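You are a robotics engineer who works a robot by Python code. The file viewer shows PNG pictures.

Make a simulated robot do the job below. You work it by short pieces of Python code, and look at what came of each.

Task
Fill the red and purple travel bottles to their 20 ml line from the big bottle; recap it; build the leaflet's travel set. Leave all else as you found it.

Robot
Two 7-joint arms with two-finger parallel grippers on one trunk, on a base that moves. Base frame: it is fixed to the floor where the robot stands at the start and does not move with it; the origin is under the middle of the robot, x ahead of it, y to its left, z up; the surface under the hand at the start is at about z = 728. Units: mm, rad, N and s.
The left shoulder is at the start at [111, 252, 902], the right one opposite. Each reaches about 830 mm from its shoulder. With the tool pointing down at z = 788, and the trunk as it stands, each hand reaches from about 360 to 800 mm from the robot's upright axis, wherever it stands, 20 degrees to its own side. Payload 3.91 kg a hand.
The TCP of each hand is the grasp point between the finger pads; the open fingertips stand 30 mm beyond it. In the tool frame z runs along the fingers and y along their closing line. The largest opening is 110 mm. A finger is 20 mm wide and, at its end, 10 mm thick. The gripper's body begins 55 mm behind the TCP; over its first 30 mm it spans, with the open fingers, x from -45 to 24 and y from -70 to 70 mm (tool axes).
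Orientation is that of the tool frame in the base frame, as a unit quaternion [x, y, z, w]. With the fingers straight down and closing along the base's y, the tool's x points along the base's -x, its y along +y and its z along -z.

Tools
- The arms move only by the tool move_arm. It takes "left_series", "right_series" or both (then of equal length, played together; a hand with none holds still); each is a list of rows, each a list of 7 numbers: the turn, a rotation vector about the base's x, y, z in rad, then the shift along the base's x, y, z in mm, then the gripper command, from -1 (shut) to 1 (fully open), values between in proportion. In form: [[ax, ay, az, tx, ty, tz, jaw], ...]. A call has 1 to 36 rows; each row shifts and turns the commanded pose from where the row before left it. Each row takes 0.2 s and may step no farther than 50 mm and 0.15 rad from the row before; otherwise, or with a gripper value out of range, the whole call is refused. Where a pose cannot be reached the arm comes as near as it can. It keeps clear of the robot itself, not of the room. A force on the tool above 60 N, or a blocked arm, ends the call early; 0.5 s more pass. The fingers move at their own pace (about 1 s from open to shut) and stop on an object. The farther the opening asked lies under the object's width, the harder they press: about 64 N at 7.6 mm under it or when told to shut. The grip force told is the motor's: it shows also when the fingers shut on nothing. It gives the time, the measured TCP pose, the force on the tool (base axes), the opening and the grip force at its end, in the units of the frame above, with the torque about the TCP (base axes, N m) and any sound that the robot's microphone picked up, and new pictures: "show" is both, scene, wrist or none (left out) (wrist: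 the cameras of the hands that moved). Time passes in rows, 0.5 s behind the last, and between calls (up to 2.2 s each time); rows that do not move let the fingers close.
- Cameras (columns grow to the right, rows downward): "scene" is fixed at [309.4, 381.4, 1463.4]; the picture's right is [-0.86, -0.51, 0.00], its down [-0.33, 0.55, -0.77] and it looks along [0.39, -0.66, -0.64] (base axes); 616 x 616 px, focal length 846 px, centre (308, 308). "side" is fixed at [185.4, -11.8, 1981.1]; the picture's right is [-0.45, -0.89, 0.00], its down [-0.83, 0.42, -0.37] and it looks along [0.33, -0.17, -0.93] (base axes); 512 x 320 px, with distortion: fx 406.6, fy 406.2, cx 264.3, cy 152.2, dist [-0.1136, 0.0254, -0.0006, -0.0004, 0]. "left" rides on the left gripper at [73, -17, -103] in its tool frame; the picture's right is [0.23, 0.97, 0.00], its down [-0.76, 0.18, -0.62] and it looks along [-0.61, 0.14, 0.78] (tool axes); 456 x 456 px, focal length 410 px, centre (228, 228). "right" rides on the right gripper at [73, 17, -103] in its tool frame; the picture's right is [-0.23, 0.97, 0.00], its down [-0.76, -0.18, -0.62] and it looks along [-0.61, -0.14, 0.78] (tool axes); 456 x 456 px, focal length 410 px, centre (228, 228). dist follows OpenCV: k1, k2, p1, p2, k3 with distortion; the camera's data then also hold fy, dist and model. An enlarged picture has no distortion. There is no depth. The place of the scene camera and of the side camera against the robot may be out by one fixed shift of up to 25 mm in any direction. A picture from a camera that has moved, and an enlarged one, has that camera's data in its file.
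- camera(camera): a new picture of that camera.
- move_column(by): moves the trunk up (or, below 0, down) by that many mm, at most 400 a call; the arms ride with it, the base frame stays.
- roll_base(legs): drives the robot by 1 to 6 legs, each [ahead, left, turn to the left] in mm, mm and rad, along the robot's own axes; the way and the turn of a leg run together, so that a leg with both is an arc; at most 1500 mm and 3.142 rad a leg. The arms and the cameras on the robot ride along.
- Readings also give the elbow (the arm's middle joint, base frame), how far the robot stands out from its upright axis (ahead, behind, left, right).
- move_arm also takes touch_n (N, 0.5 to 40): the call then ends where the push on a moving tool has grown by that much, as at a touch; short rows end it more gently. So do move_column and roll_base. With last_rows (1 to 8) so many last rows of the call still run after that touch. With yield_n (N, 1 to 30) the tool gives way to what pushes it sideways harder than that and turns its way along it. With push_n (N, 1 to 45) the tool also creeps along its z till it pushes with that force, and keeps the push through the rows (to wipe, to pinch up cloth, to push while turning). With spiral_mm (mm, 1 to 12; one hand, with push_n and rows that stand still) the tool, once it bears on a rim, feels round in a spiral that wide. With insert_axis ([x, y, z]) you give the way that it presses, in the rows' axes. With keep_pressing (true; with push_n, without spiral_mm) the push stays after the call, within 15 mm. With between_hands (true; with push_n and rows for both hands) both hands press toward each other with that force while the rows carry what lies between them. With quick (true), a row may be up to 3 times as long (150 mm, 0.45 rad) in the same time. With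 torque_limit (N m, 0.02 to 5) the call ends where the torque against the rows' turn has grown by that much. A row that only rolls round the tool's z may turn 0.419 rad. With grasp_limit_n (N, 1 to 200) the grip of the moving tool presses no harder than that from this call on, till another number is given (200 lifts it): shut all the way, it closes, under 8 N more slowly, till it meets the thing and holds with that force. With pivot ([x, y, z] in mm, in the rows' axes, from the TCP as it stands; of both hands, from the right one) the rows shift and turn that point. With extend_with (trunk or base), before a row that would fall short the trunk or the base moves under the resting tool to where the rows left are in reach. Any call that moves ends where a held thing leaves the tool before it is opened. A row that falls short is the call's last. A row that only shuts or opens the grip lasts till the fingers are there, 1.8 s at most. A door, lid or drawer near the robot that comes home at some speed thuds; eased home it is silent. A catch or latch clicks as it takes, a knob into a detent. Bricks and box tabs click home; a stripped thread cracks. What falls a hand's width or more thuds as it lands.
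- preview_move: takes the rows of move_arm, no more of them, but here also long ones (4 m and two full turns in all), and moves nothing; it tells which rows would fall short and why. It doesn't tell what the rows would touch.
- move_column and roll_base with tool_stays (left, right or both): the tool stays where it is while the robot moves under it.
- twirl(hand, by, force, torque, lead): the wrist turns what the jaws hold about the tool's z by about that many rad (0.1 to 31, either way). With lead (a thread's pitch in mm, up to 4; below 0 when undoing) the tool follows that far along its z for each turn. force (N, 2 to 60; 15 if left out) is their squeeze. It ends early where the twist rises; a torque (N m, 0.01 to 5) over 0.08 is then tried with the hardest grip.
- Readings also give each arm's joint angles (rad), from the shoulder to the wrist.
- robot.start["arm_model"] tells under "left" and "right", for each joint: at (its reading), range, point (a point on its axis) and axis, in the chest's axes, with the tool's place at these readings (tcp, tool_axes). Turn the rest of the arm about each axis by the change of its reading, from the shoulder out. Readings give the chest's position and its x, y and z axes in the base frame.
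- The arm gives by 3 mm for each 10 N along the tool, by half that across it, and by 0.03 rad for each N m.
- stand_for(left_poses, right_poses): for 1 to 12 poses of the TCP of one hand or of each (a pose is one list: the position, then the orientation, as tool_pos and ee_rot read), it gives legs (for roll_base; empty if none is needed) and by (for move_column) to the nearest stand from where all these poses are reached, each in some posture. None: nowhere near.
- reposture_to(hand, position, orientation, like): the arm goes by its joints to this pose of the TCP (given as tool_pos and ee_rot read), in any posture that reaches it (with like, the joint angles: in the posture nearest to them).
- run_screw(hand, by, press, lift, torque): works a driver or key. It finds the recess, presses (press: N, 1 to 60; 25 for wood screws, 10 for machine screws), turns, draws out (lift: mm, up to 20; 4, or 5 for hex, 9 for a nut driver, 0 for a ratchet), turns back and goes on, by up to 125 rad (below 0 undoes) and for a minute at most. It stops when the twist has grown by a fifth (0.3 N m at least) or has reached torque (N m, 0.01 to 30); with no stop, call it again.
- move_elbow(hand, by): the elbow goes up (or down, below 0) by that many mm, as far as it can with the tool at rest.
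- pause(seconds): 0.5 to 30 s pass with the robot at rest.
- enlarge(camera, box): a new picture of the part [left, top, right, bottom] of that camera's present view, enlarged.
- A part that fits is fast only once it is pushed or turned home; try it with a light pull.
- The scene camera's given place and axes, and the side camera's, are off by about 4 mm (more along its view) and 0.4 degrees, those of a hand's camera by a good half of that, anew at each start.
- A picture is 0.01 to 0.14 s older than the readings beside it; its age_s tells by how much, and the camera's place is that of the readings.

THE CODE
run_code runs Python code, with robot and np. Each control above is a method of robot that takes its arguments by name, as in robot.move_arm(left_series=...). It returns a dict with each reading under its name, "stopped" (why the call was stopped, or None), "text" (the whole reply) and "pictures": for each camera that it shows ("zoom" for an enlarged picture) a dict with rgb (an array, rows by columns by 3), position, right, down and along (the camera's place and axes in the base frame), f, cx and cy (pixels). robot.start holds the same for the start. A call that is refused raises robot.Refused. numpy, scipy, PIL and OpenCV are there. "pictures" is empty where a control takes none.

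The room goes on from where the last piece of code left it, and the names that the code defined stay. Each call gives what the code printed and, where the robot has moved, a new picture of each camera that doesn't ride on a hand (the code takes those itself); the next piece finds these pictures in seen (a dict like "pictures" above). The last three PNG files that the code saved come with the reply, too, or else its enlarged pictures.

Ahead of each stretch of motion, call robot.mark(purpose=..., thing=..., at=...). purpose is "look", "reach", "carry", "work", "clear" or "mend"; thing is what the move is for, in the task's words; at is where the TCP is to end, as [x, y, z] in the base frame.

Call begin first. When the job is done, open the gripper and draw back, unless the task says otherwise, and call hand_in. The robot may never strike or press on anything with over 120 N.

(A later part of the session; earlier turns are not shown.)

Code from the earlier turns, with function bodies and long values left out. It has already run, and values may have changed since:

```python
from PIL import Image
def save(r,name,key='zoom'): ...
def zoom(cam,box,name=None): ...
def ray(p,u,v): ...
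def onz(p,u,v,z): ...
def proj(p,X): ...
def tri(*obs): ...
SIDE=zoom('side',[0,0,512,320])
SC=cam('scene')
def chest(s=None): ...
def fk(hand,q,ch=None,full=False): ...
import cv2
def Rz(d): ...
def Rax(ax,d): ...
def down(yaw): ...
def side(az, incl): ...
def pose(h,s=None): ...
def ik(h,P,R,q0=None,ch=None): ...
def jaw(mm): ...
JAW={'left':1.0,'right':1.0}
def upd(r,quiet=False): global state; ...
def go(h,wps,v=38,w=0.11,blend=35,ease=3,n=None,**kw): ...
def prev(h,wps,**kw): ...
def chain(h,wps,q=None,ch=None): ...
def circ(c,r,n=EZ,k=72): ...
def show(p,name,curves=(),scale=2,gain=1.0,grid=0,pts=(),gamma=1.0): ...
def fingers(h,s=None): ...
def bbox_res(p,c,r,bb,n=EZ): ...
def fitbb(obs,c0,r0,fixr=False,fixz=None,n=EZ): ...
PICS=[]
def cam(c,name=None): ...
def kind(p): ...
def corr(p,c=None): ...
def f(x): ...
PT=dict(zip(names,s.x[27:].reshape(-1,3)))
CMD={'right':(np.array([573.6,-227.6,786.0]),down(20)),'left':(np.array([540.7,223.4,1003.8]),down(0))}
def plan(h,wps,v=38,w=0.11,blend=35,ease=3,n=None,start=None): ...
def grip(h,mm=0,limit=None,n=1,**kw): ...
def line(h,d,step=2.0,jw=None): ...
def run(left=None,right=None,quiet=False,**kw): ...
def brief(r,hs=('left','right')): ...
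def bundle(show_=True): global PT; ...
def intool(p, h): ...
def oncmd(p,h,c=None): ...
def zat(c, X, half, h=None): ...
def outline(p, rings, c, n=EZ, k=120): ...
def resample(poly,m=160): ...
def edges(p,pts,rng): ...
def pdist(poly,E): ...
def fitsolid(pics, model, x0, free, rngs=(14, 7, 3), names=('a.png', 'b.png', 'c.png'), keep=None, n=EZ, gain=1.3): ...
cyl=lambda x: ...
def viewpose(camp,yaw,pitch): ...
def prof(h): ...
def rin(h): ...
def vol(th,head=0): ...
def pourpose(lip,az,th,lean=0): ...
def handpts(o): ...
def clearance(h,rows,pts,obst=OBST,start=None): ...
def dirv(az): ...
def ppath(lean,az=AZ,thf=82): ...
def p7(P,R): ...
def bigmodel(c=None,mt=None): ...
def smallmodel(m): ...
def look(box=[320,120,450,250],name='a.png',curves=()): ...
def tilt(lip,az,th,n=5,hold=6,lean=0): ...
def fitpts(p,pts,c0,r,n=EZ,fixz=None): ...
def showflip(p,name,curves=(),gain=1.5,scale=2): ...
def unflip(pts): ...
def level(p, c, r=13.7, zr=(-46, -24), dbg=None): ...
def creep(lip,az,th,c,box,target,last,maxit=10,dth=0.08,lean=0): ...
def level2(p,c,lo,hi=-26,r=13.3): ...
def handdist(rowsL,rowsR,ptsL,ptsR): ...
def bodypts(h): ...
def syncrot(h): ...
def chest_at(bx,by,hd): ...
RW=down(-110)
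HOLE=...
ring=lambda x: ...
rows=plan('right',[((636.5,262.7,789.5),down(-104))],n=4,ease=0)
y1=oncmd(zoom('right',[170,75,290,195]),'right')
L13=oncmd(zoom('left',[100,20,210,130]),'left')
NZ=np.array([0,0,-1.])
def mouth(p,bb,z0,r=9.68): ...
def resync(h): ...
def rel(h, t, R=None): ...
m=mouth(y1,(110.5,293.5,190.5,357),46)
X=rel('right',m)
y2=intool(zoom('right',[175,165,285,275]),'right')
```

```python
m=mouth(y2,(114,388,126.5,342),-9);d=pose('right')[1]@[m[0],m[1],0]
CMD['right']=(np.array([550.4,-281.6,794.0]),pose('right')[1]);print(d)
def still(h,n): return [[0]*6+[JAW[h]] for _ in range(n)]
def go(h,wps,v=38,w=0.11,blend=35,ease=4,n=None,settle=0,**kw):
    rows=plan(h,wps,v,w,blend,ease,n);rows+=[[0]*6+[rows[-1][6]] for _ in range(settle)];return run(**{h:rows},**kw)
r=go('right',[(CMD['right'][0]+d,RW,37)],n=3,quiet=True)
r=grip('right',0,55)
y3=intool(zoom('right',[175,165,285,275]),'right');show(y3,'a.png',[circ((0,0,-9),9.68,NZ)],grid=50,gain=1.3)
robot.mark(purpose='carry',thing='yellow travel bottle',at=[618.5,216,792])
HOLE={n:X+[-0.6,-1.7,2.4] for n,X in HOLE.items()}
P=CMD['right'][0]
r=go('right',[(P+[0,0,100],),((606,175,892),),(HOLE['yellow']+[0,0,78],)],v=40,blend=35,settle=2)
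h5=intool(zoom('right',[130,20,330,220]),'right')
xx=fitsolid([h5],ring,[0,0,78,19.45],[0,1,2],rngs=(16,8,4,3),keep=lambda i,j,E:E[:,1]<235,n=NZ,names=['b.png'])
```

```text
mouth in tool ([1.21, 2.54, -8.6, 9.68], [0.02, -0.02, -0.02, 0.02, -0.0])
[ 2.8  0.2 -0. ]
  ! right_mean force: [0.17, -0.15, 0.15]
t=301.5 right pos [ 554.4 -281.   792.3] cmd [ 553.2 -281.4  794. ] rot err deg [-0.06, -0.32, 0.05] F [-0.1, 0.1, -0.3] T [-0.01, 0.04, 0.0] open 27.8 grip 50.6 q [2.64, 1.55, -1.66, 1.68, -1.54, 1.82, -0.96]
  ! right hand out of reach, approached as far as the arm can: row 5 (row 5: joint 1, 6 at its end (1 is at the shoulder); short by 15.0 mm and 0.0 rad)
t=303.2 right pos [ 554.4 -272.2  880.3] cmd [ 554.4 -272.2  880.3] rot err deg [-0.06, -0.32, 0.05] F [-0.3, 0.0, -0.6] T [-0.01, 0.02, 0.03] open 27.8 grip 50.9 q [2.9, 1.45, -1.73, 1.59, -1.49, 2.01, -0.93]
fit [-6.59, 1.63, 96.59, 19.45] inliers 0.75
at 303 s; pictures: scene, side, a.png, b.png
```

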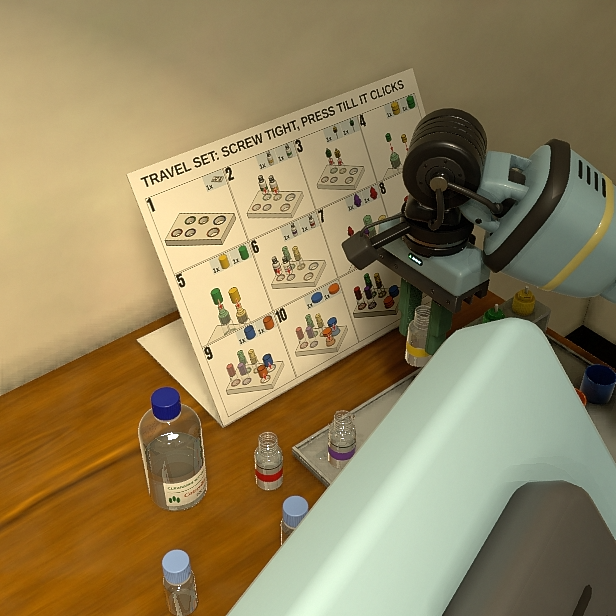

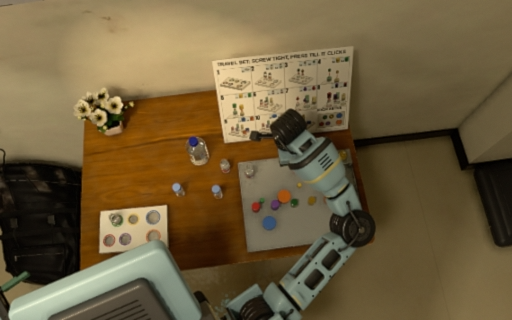

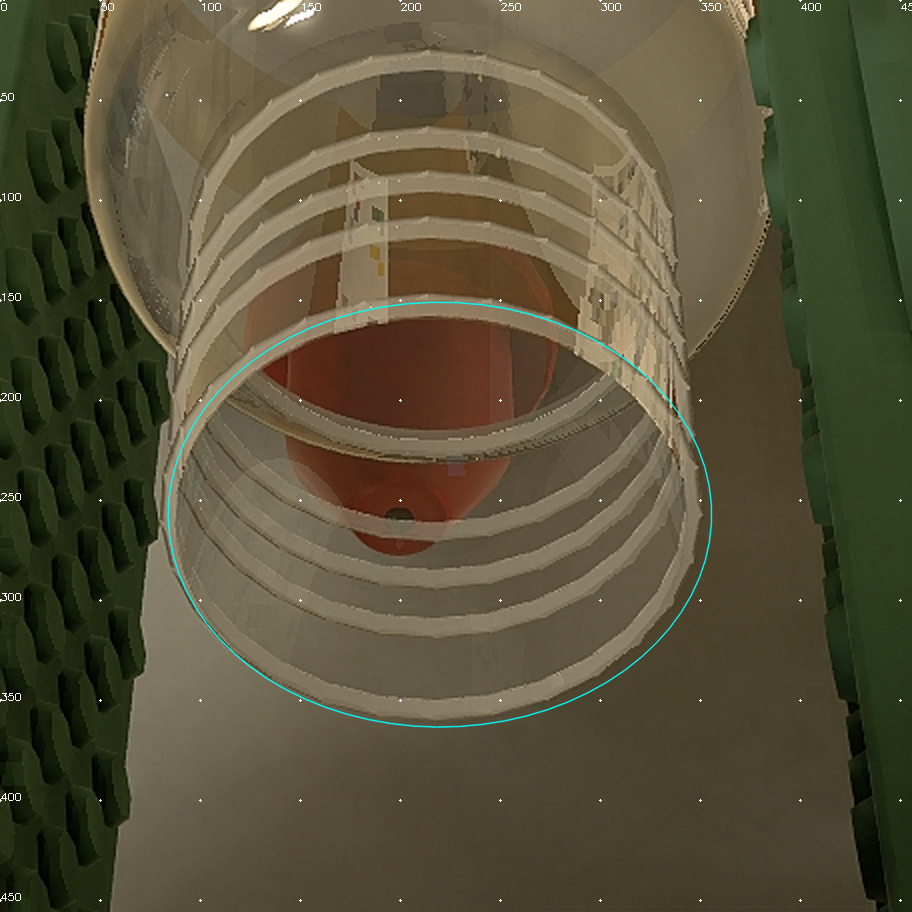

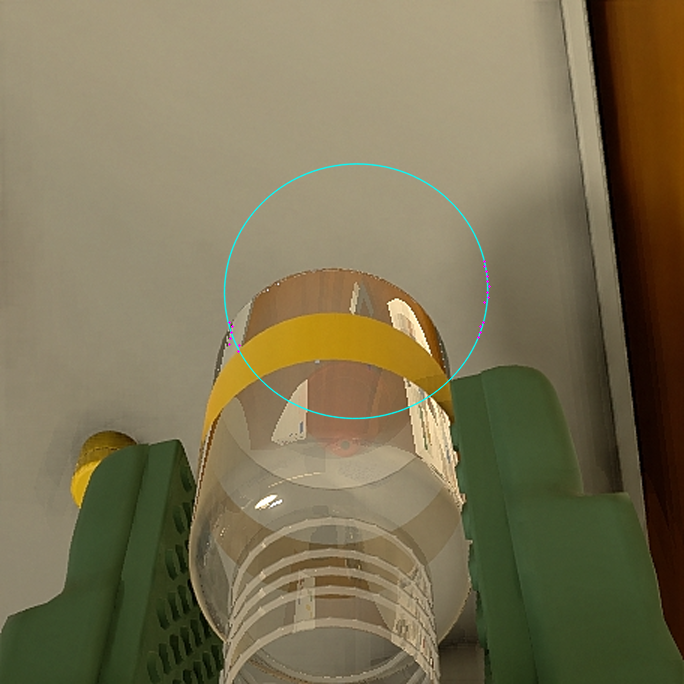

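```python
r=upd(robot.move_column(by=80,tool_stays='both'),True)
for h in('left','right'): resync(h)
brief(r);print(r['chest position'],r['chest axes'],r['right_elbow'],r['left_elbow'])
wps=[((560,-230,893),RW),((606,175,892),),(HOLE['yellow']+[0,0,78],)]
prev('right',wps)
prev('right',[((496,-453,890),RW),((496,-453,815),),((496,-453,880),),((383,-415,830),),((383,-415,775),),((421,-157,830),),((421,-157,765),),((589,308,900),),((637,263,900),)])
```

```text
t=305.1 left pos [504.1 521.7 897.9] cmd [504.1 521.7 897.9] rot err deg [0.0, 0.0, 0.0] F [0.8, 0.4, -0.1] T [0.01, 0.0, 0.02] open 85.6 grip 0.1 q [1.57, 1.2, -0.95, 1.84, -0.43, 0.93, -1.38]
t=305.1 right pos [ 554.4 -272.1  880.3] cmd [ 554.4 -272.1  880.3] rot err deg [0.0, 0.0, 0.0] F [0.0, 0.3, -0.4] T [0.01, -0.01, -0.02] open 27.8 grip 50.2 q [2.74, 1.48, -1.88, 1.62, -1.51, 1.78, -0.94]
[105.1, 237.3, 993.5] [[0.7938, 0.1107, -0.5981], [-0.1381, 0.9904, 0.0], [0.5923, 0.0826, 0.8014]] [256.8, -326.8, 1004.4] [169.9, 806.4, 908.7]
right 18 every row is in reach
right 36 every row is in reach
at 305 s; pictures: scene, side
```

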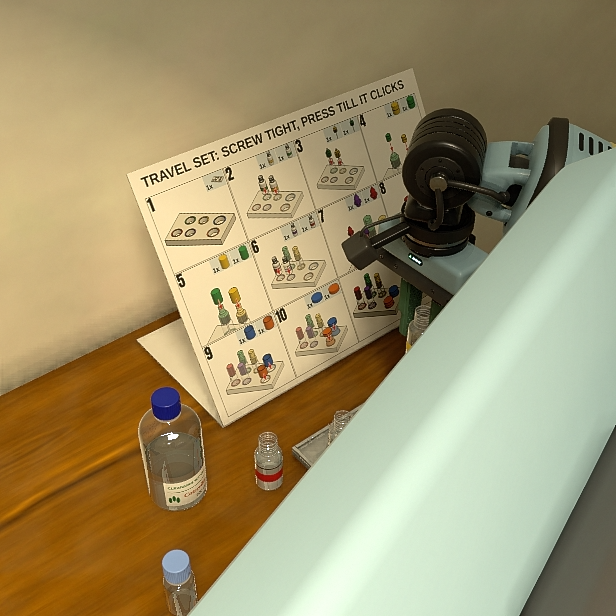

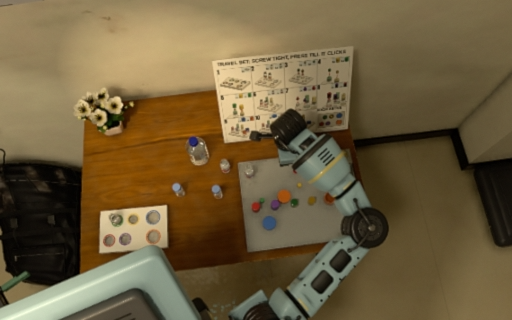

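```python
r=go('right',wps,v=40,blend=35,settle=2)
h5=intool(zoom('right',[130,20,330,220]),'right')
xx=fitsolid([h5],ring,[0,0,78,19.45],[0,1,2],rngs=(16,8,4,3),keep=lambda i,j,E:E[:,1]<235,n=NZ,names=['b.png'])
```

```text
! right_mean force: [0.38, -0.26, -0.07]
t=309.4 right pos [620.6 216.2 823.9] cmd [618.6 216.  824. ] rot err deg [0.48, -0.08, 0.21] F [-0.1, -0.7, 0.6] T [0.01, 0.0, 0.03] open 27.8 grip 50.3 q [2.41, 0.38, -1.76, 1.46, -1.38, 1.47, -0.02]
fit [-2.11, -1.99, 78.2, 19.45] inliers 1.0
at 309 s; pictures: scene, side, b.png
```

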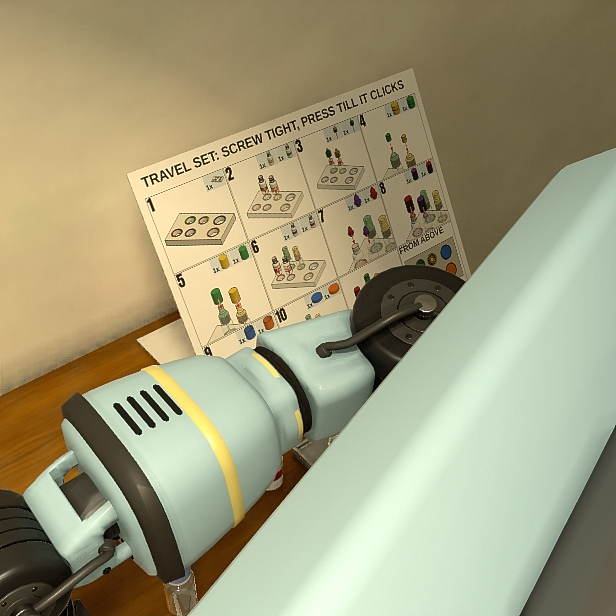

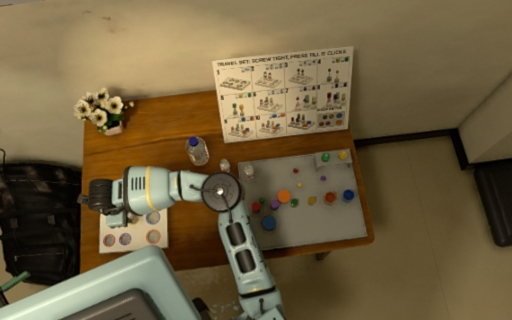

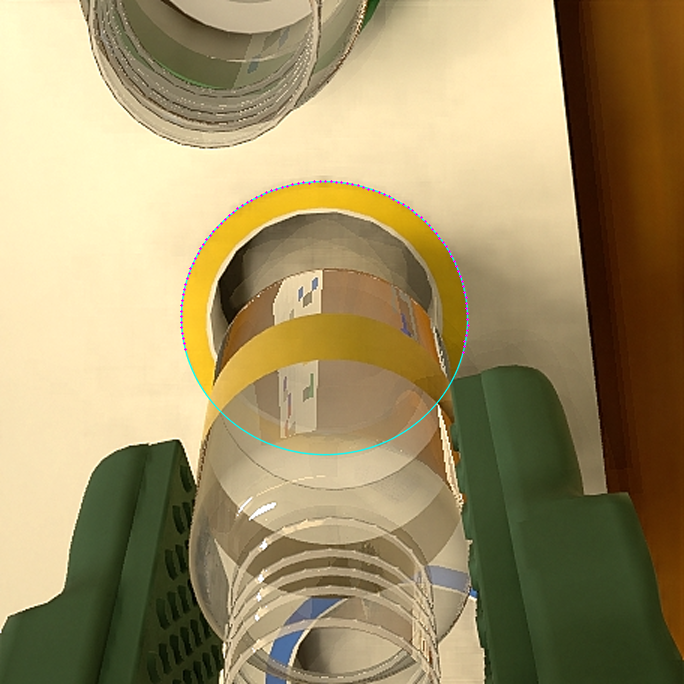

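```python
def aim(t_target,t_held,gap,R=None):
    R=RW if R is None else R
    X=rel('right',t_target);syncrot('right');return X+[0,0,gap]-R@np.array(t_held,float)
def ringfit(z0,name='b.png',r0=19.45,vmax=235,box=[130,20,330,220],x0=(0,0)):
    p=intool(zoom('right',box),'right');return fitsolid([p],ring,[*x0,z0,r0],[0,1,2],rngs=(16,8,4,3),keep=lambda i,j,E:E[:,1]<vmax,n=NZ,names=[name])[:3]
robot.mark(purpose='work',thing='yellow travel bottle',at=[618.5,216,792])
r=go('right',[(aim(xx[:3],(0.2,-0.3,59),3),RW)],n=5,settle=1)
t=ringfit(62,vmax=240)
if np.hypot(t[0]-0.2,t[1]+0.3)<0.8:
    r=run(right=line('right',[0,0,-21],2),touch_n=6)
    L14=zoom('left',[130,10,240,120],'a.png')
```

```text
t=310.7 right pos [616.6 216.1 809.6] cmd [616.4 215.  807.8] rot err deg [-0.38, 0.15, 0.21] F [0.2, 0.1, 0.4] T [0.04, 0.01, 0.0] open 27.8 grip 50.9 q [2.39, 0.37, -1.78, 1.48, -1.39, 1.45, -0.01]
fit [0.0, 1.0, 62.55, 19.45] inliers 1.0
at 311 s; pictures: scene, side, b.png
```

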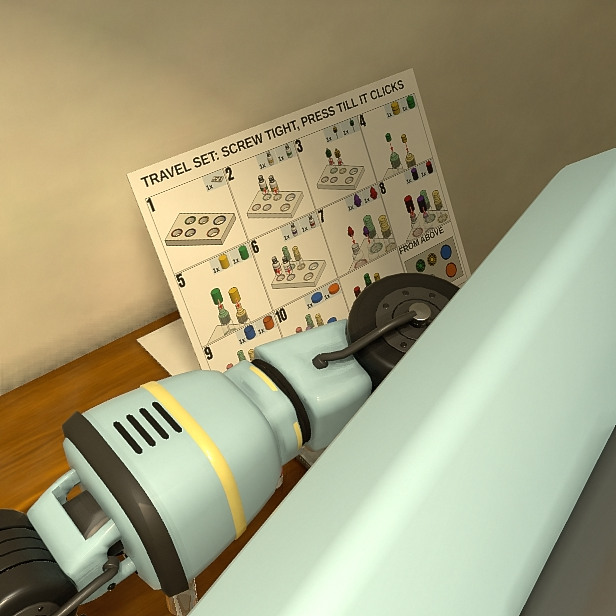

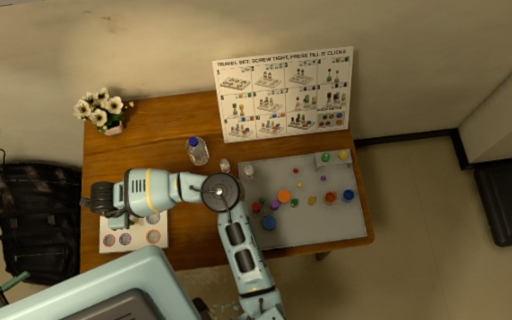

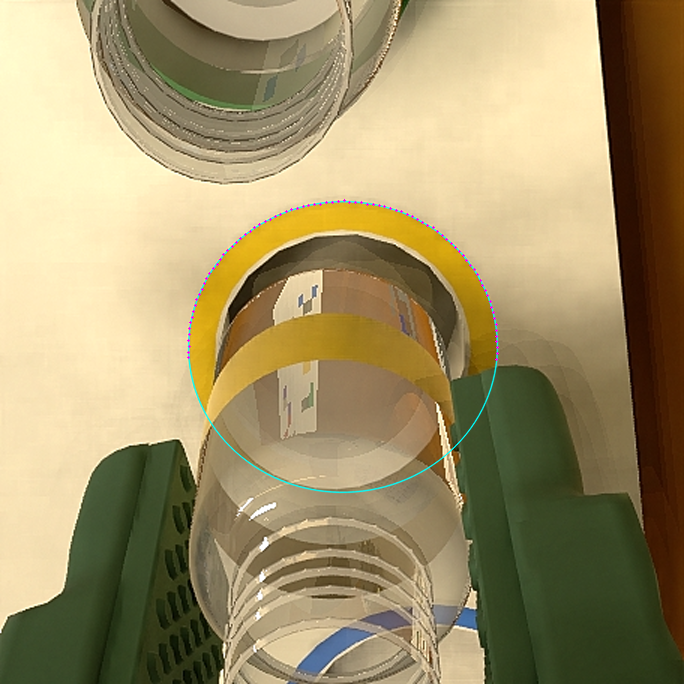

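```python
def aim(t_target,t_held,gap):
    d=np.array(t_target,float)-np.array(t_held,float);return CMD['right'][0]+pose('right')[1]@d+[0,0,gap]
d=aim(t,(0.2,-0.3,59),2)-CMD['right'][0]
r=run(right=line('right',d,1.2)+line('right',[0,0,-20],2),touch_n=6)
L14=zoom('left',[130,10,240,120],'a.png');t=ringfit(46,vmax=250)
```

```text
! stopped in row 7 (right hand): the force on the tool changed by as much as was asked; the commanded pose now lies on the row's line, as far along as the tool got
t=312.6 right pos [618.9 214.5 803.2] cmd [617.5 214.4 803.2] rot err deg [-0.0, -0.0, 0.3] F [1.8, 2.2, 1.6] T [0.13, -0.03, 0.01] open 27.8 grip 50.4 q [2.38, 0.38, -1.78, 1.48, -1.4, 1.44, -0.01]
fit [-0.31, -0.55, 46.47, 19.45] inliers 0.52
at 313 s; pictures: scene, side, a.png, b.png
```

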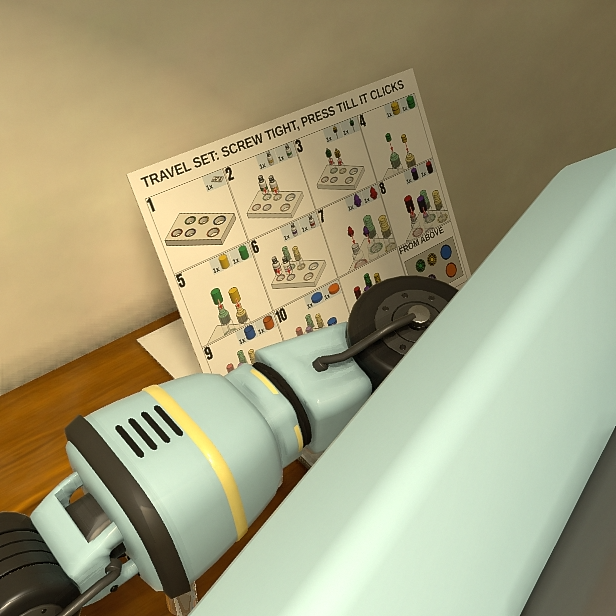

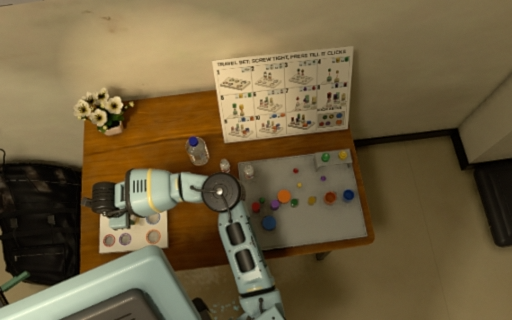

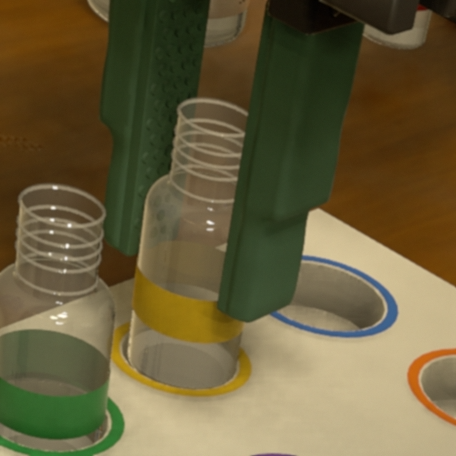

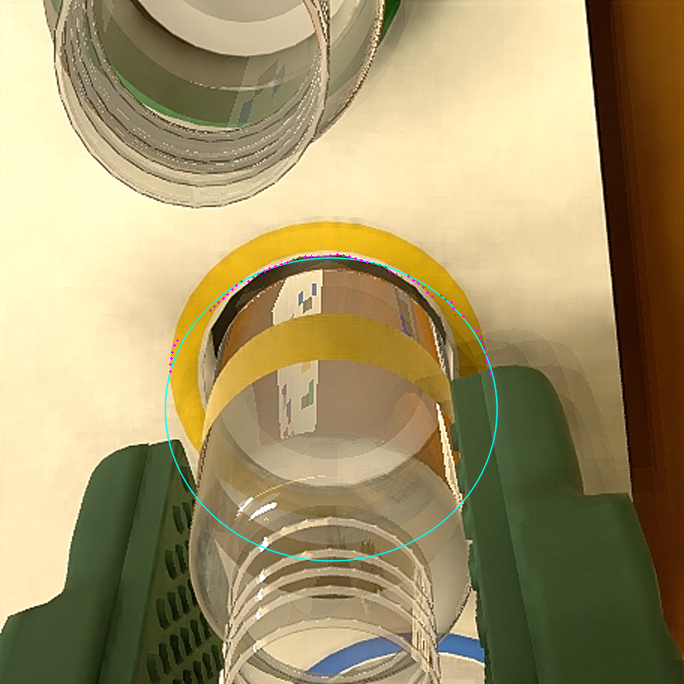

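```python
t=ringfit(58,vmax=250)
p=intool(zoom('right',[170,85,290,205]),'right');show(p,'a.png',grid=50,gain=1.2)
```

```text
fit [0.07, -0.83, 56.87, 19.45] inliers 1.0
at 313 s; pictures: b.png, a.png
```

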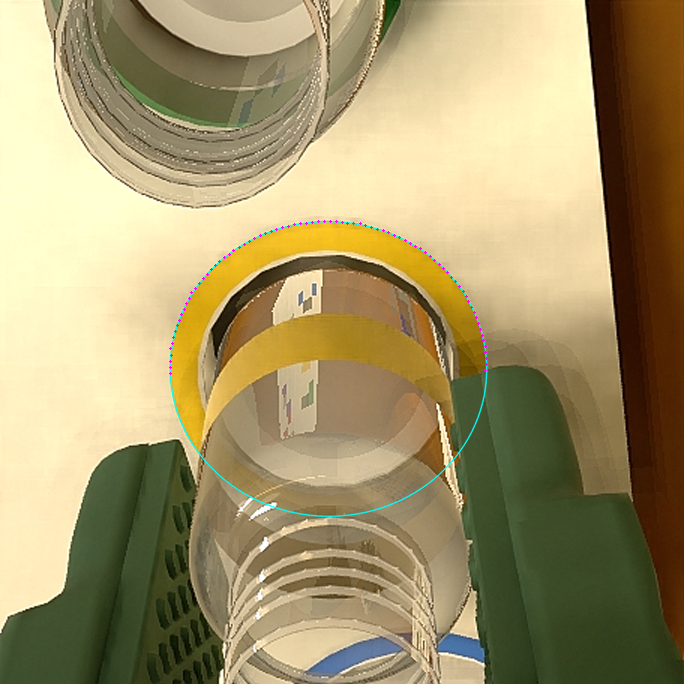

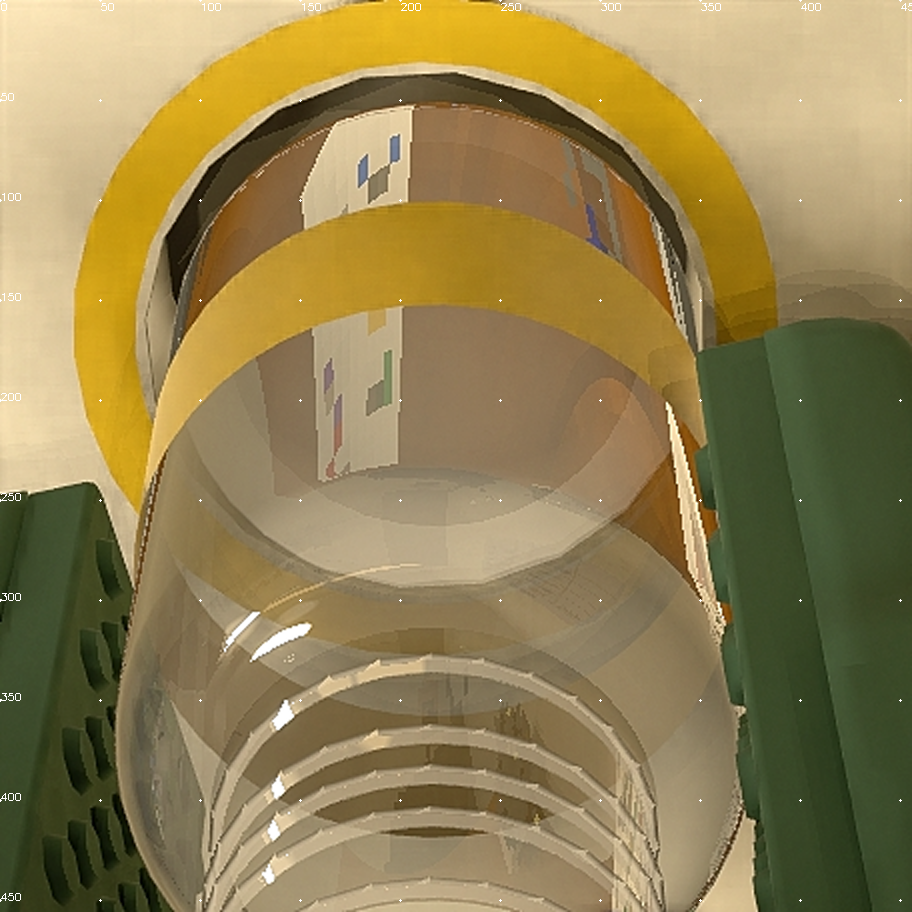

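```python
W1=zat('scene',PT['red2']-[0,0,33],52);show(W1,'a.png',grid=50)
W2=oncmd(zoom('left',[105,45,185,125]),'left');show(W2,'b.png',grid=50,gain=1.2)
```

```text
at 313 s; pictures: a.png, b.png
```

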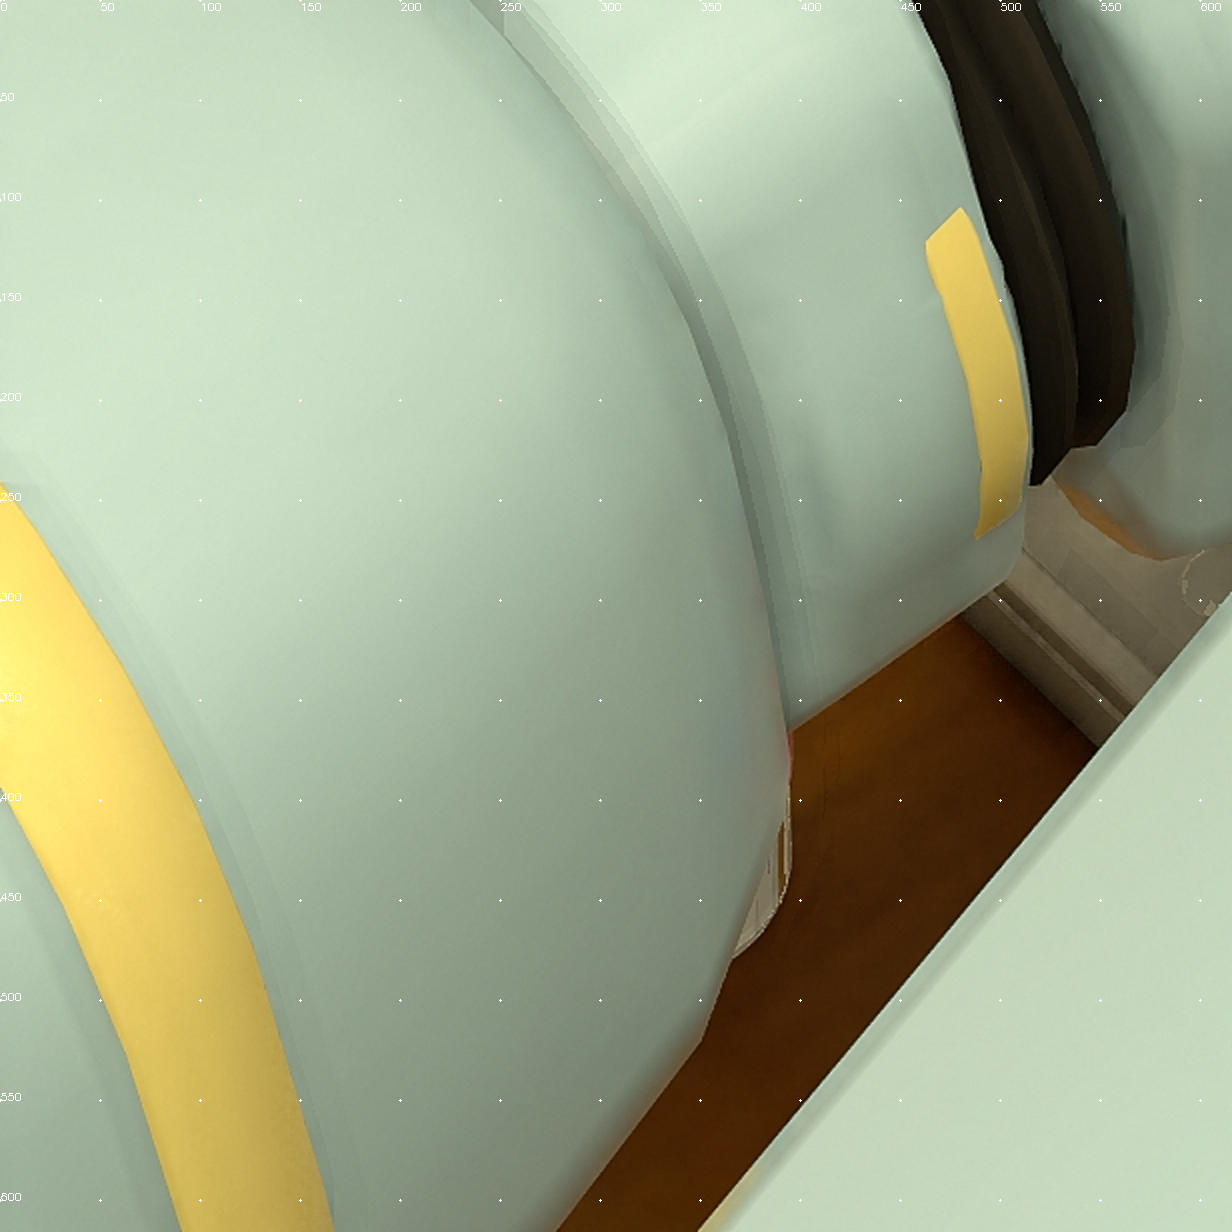

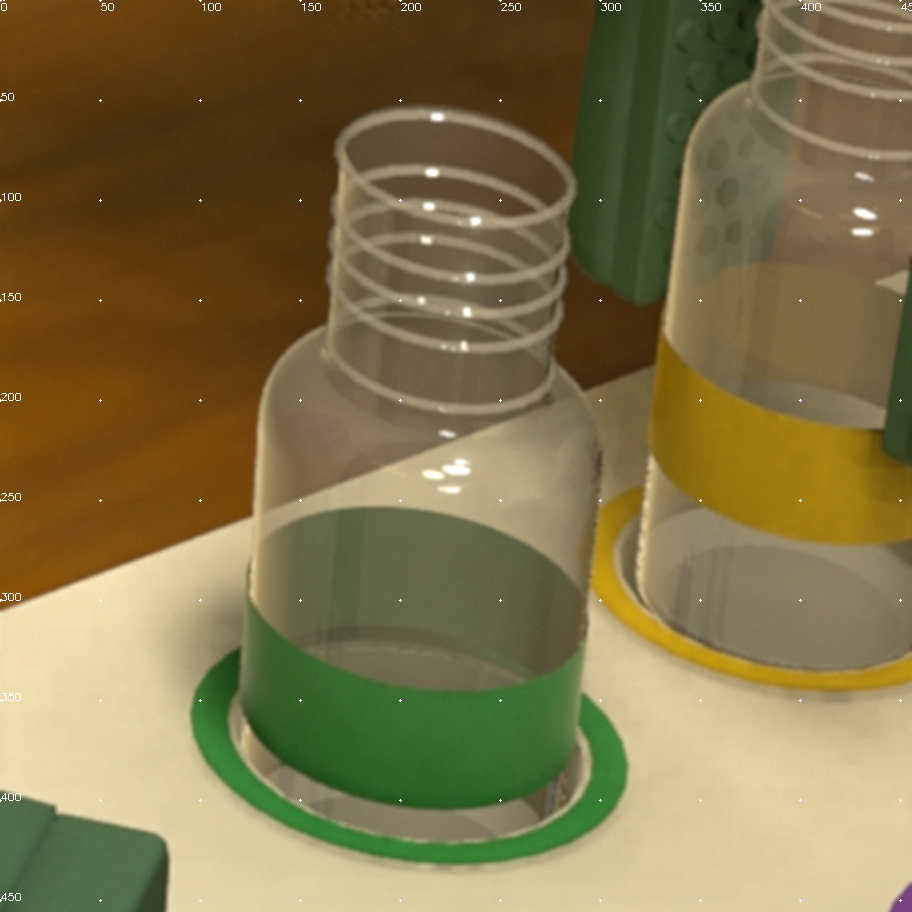

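```python
d=pose('right')[1]@[1.0,-0.4,0]
r=run(right=line('right',d,1.2)+line('right',[0,0,-18],2),touch_n=10)
L14=zoom('left',[110,30,220,140],'a.png');t=ringfit(46,vmax=260)
```

```text
! stopped in row 10 (right hand): the force on the tool changed by as much as was asked; the commanded pose now lies on the row's line, as far along as the tool got
t=315.2 right pos [618.3 216.9 793.5] cmd [617.5 215.5 793.4] rot err deg [-0.23, 0.12, 0.21] F [0.5, 0.1, 0.5] T [0.04, 0.02, -0.04] open 27.8 grip 49.8 q [2.36, 0.37, -1.78, 1.47, -1.42, 1.43, -0.01]
fit [-0.3, -0.3, 46.03, 19.45] inliers 1.0
at 315 s; pictures: scene, side, a.png, b.png
```

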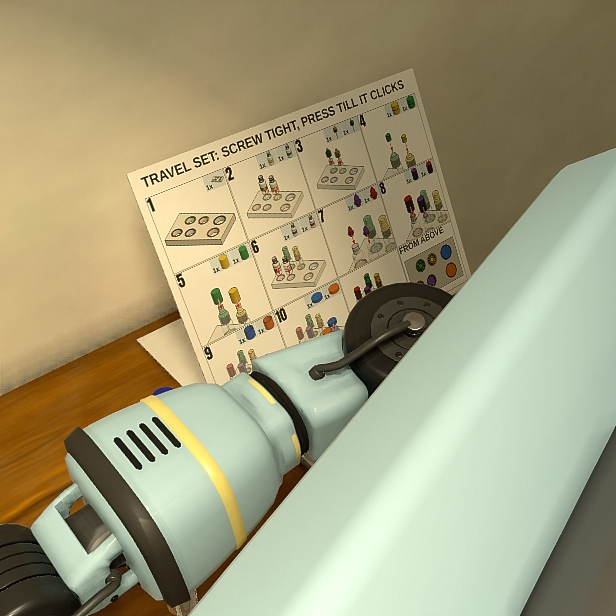

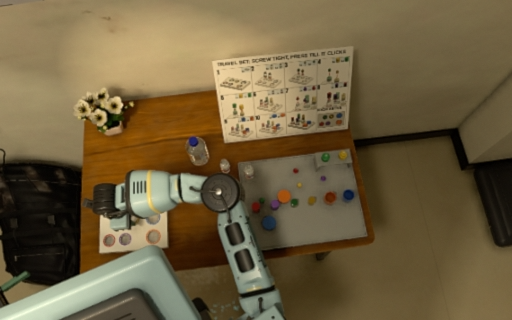

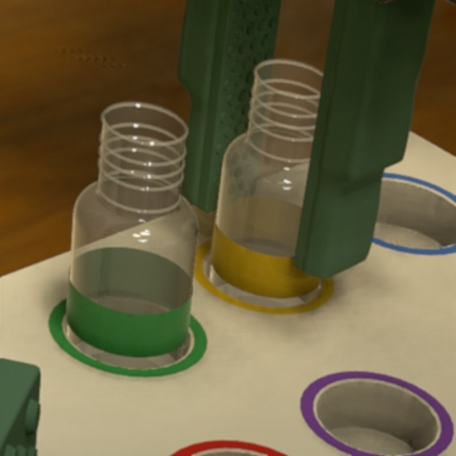

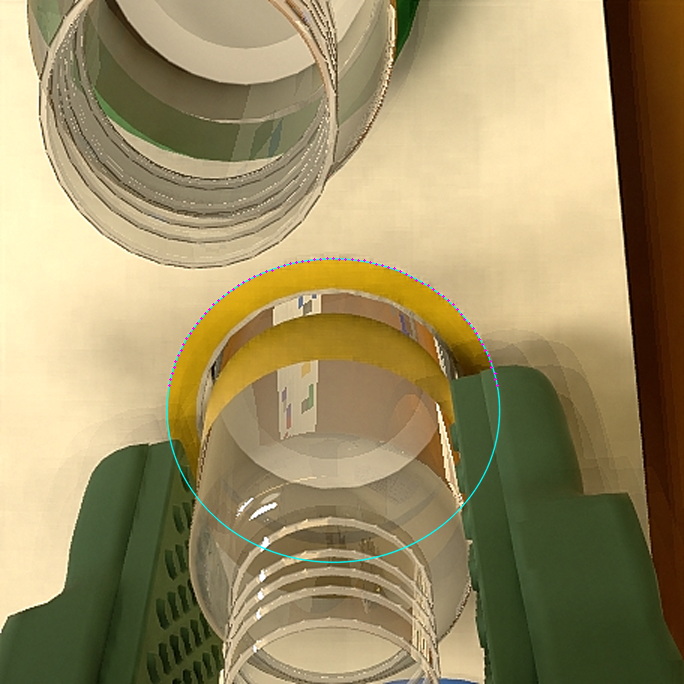

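```python
lf2=tri((corr(SC),413,69),(corr(SIDE),1047/3,154/3))[0];lf4=tri((corr(SC),474,284),(corr(SIDE),1030/3,389/3))[0]
ex=(lf2-PT['lf1']+lf4-PT['lf3']);ex[2]=0;ex/=np.linalg.norm(ex);ey=(PT['lf3']-PT['lf1']+lf4-lf2);ey-=ex*(ey@ex);ey/=np.linalg.norm(ey);print(ex.round(3).tolist(),ey.round(3).tolist(),np.linalg.norm(lf2-PT['lf1']),np.linalg.norm(PT['lf3']-PT['lf1']))
def rectify(box,name,ppm=9):
    p=corr(zoom('scene',box));nrm=np.cross(ex,ey);o,d=ray(p,308,308);C=o+d*((PT['lf1']-o)@nrm)/(d@nrm)
    g=(np.arange(1000)-500)/ppm;X=C+g[None,:,None]*ex+g[:,None,None]*ey;uv=proj(p,X).astype(np.float32)-.5
    im=cv2.remap(p['rgb'],uv[...,0],uv[...,1],cv2.INTER_CUBIC);im=np.clip(im*1.3,0,255).astype(np.uint8)
    for a in range(0,1000,50):
        cv2.putText(im,str(a),(a,10),0,0.35,(255,0,0));cv2.putText(im,str(a),(0,a),0,0.35,(255,0,0))
        for b in range(0,1000,50): cv2.circle(im,(a,b),1,(255,0,0),-1)
    Image.fromarray(im).save(name)
rectify([312,185,416,289],'a.png');rectify([380,160,484,264],'b.png');rectify([345,90,449,194],'c.png')
```

```text
[-0.337, -0.942, 0.0] [-0.456, 0.163, -0.875] 420.0962780158674 302.4062891413038
at 315 s; pictures: a.png, b.png, c.png
```

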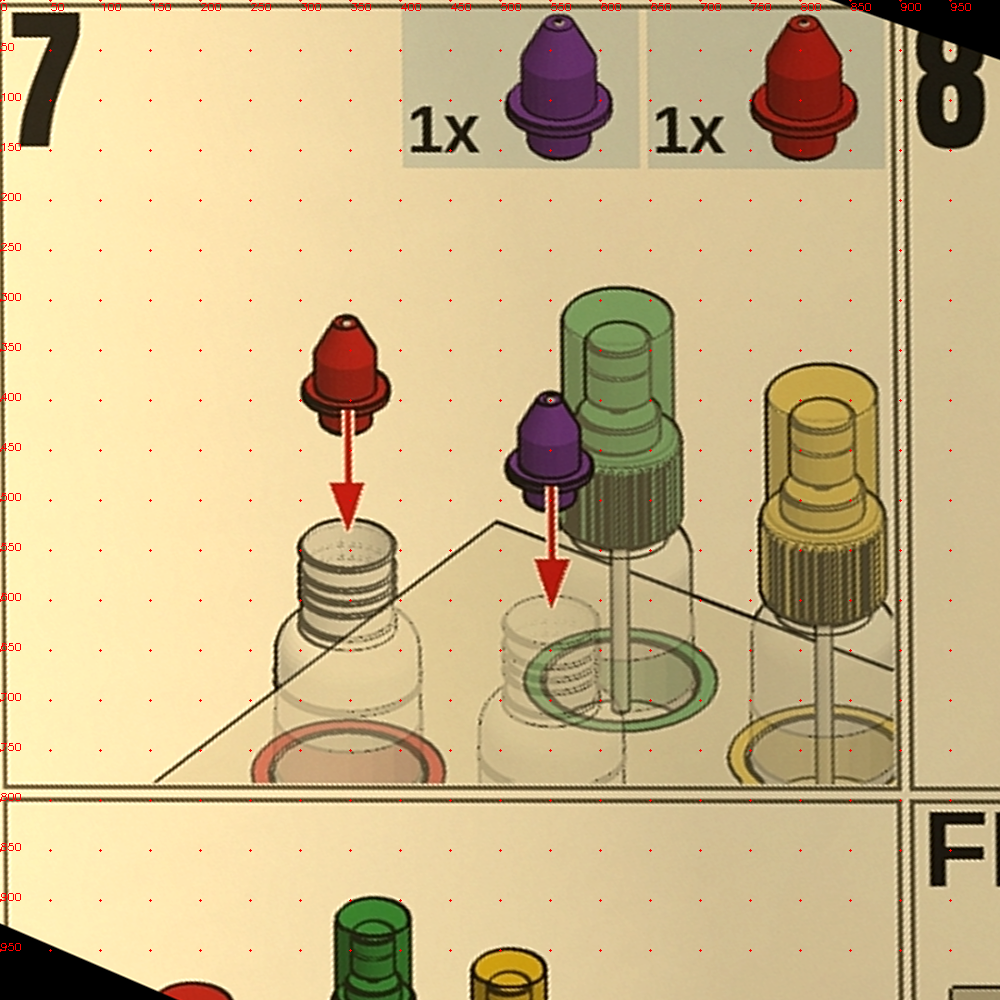

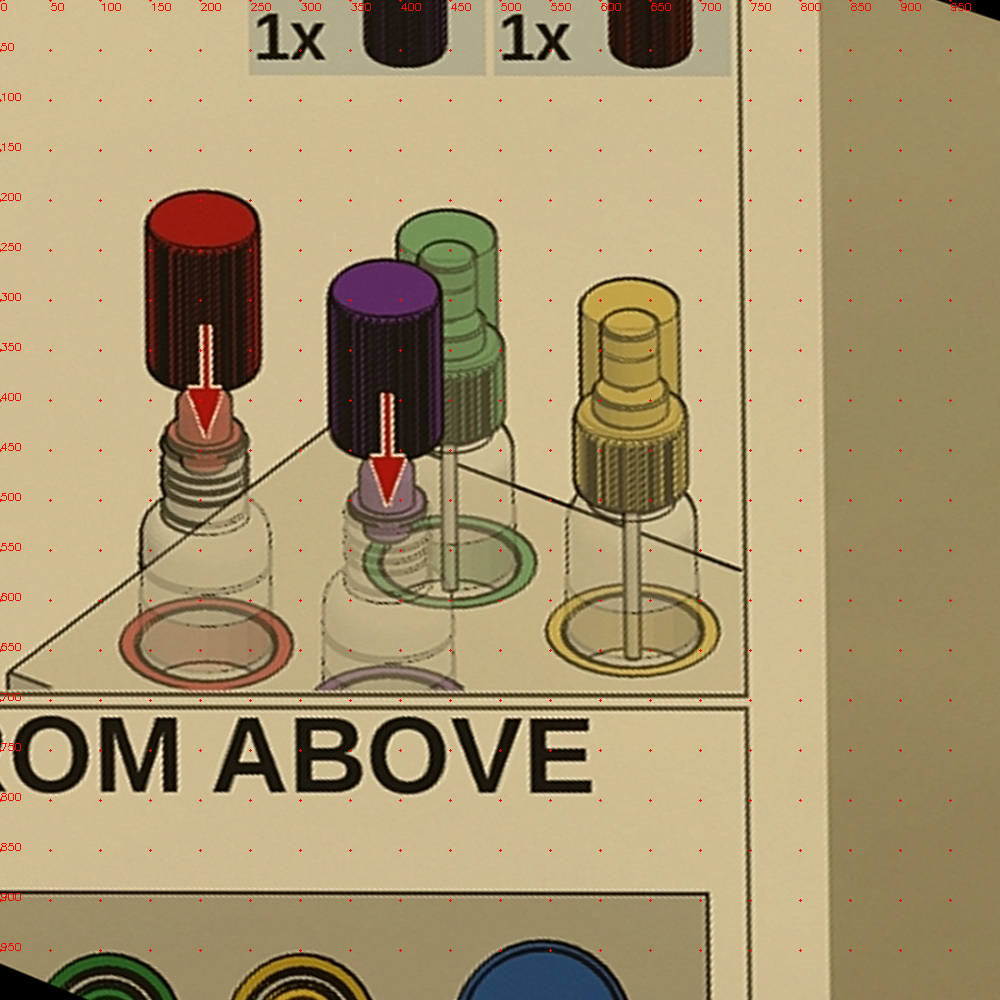

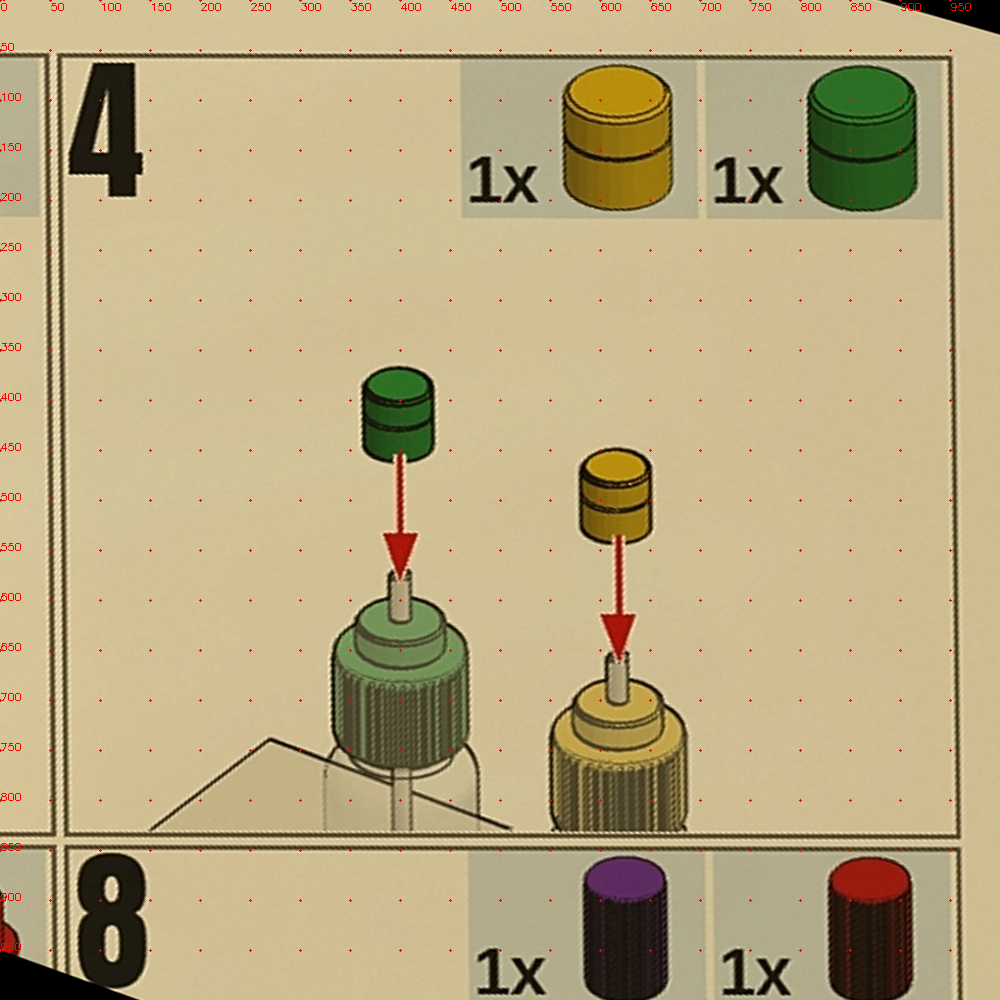

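```python
import inspect
import os,glob
print(sorted(glob.glob('*.png'))); print(os.getcwd())
a=cam('left','a.png');b=cam('side','b.png');c=cam('scene','c.png')
```

```text
['a.png', 'b.png', 'c.png', 't.png']
/workdir/runs/start0
at 315 s; pictures: a.png, b.png, c.png
```

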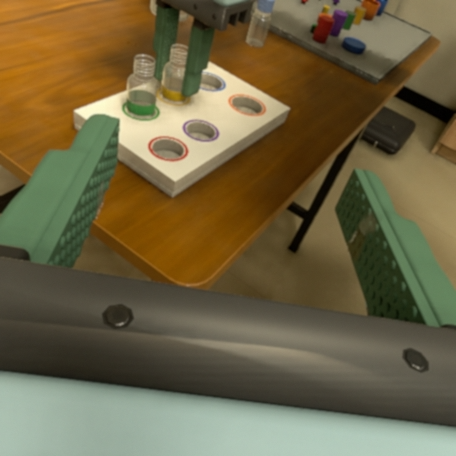

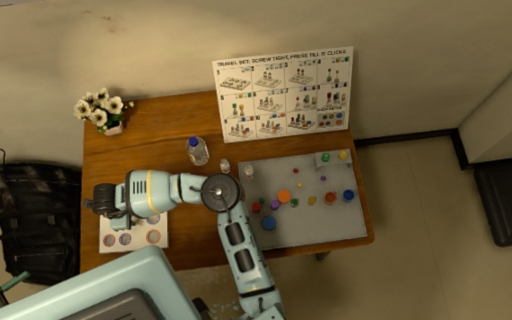

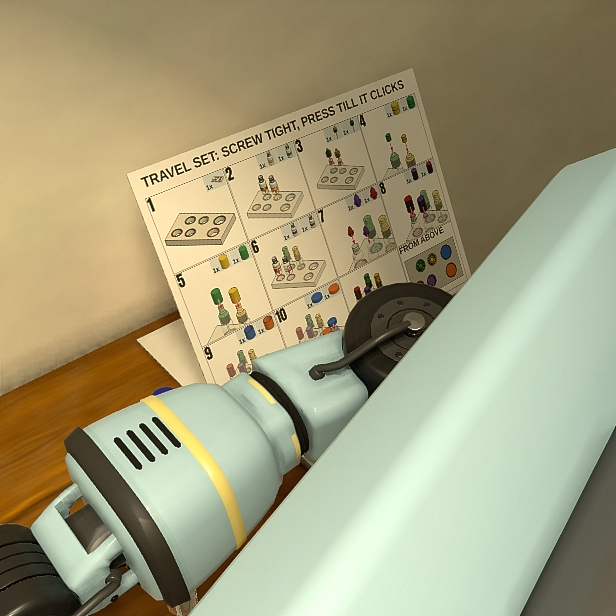

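```python
print(len(PICS))
th=[]
for i,(c,p,ps) in enumerate(PICS):
    im=cv2.resize(p['rgb'],(200,200));cv2.putText(im,f'{i}{c[0]}',(2,14),0,0.5,(255,255,0),1);th.append(im)
while len(th)%7: th.append(np.zeros((200,200,3),np.uint8))
Image.fromarray(np.vstack([np.hstack(th[i:i+7]) for i in range(0,len(th),7)])).save('a.png')
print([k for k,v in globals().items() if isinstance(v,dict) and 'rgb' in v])
print(list(robot.start['pictures'].keys()))
Image.fromarray(robot.start['pictures']['scene']['rgb']).save('b.png')
Image.fromarray(cv2.resize(robot.start['pictures']['side']['rgb'],None,fx=2,fy=2)).save('c.png')
```

```text
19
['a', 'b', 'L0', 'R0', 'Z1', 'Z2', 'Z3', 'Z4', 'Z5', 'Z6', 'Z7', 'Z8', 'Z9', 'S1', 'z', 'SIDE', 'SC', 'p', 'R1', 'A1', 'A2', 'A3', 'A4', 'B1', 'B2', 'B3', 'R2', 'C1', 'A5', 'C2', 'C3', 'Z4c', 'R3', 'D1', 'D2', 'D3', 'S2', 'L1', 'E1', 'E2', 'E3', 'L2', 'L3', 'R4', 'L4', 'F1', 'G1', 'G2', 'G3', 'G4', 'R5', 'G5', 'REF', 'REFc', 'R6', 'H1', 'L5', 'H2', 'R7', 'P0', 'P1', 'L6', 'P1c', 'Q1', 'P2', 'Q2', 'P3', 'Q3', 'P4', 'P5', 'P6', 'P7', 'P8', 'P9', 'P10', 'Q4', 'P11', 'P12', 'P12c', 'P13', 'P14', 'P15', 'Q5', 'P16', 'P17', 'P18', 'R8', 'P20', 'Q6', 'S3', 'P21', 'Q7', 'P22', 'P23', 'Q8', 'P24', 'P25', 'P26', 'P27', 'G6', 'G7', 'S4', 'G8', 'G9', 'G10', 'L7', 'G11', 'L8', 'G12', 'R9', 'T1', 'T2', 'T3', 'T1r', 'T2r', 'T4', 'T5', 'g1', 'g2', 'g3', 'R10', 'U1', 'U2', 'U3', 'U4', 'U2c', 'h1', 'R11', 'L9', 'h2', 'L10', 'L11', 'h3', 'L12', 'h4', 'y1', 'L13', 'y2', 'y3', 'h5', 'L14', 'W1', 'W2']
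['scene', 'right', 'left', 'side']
at 315 s; pictures: a.png, b.png, c.png
```

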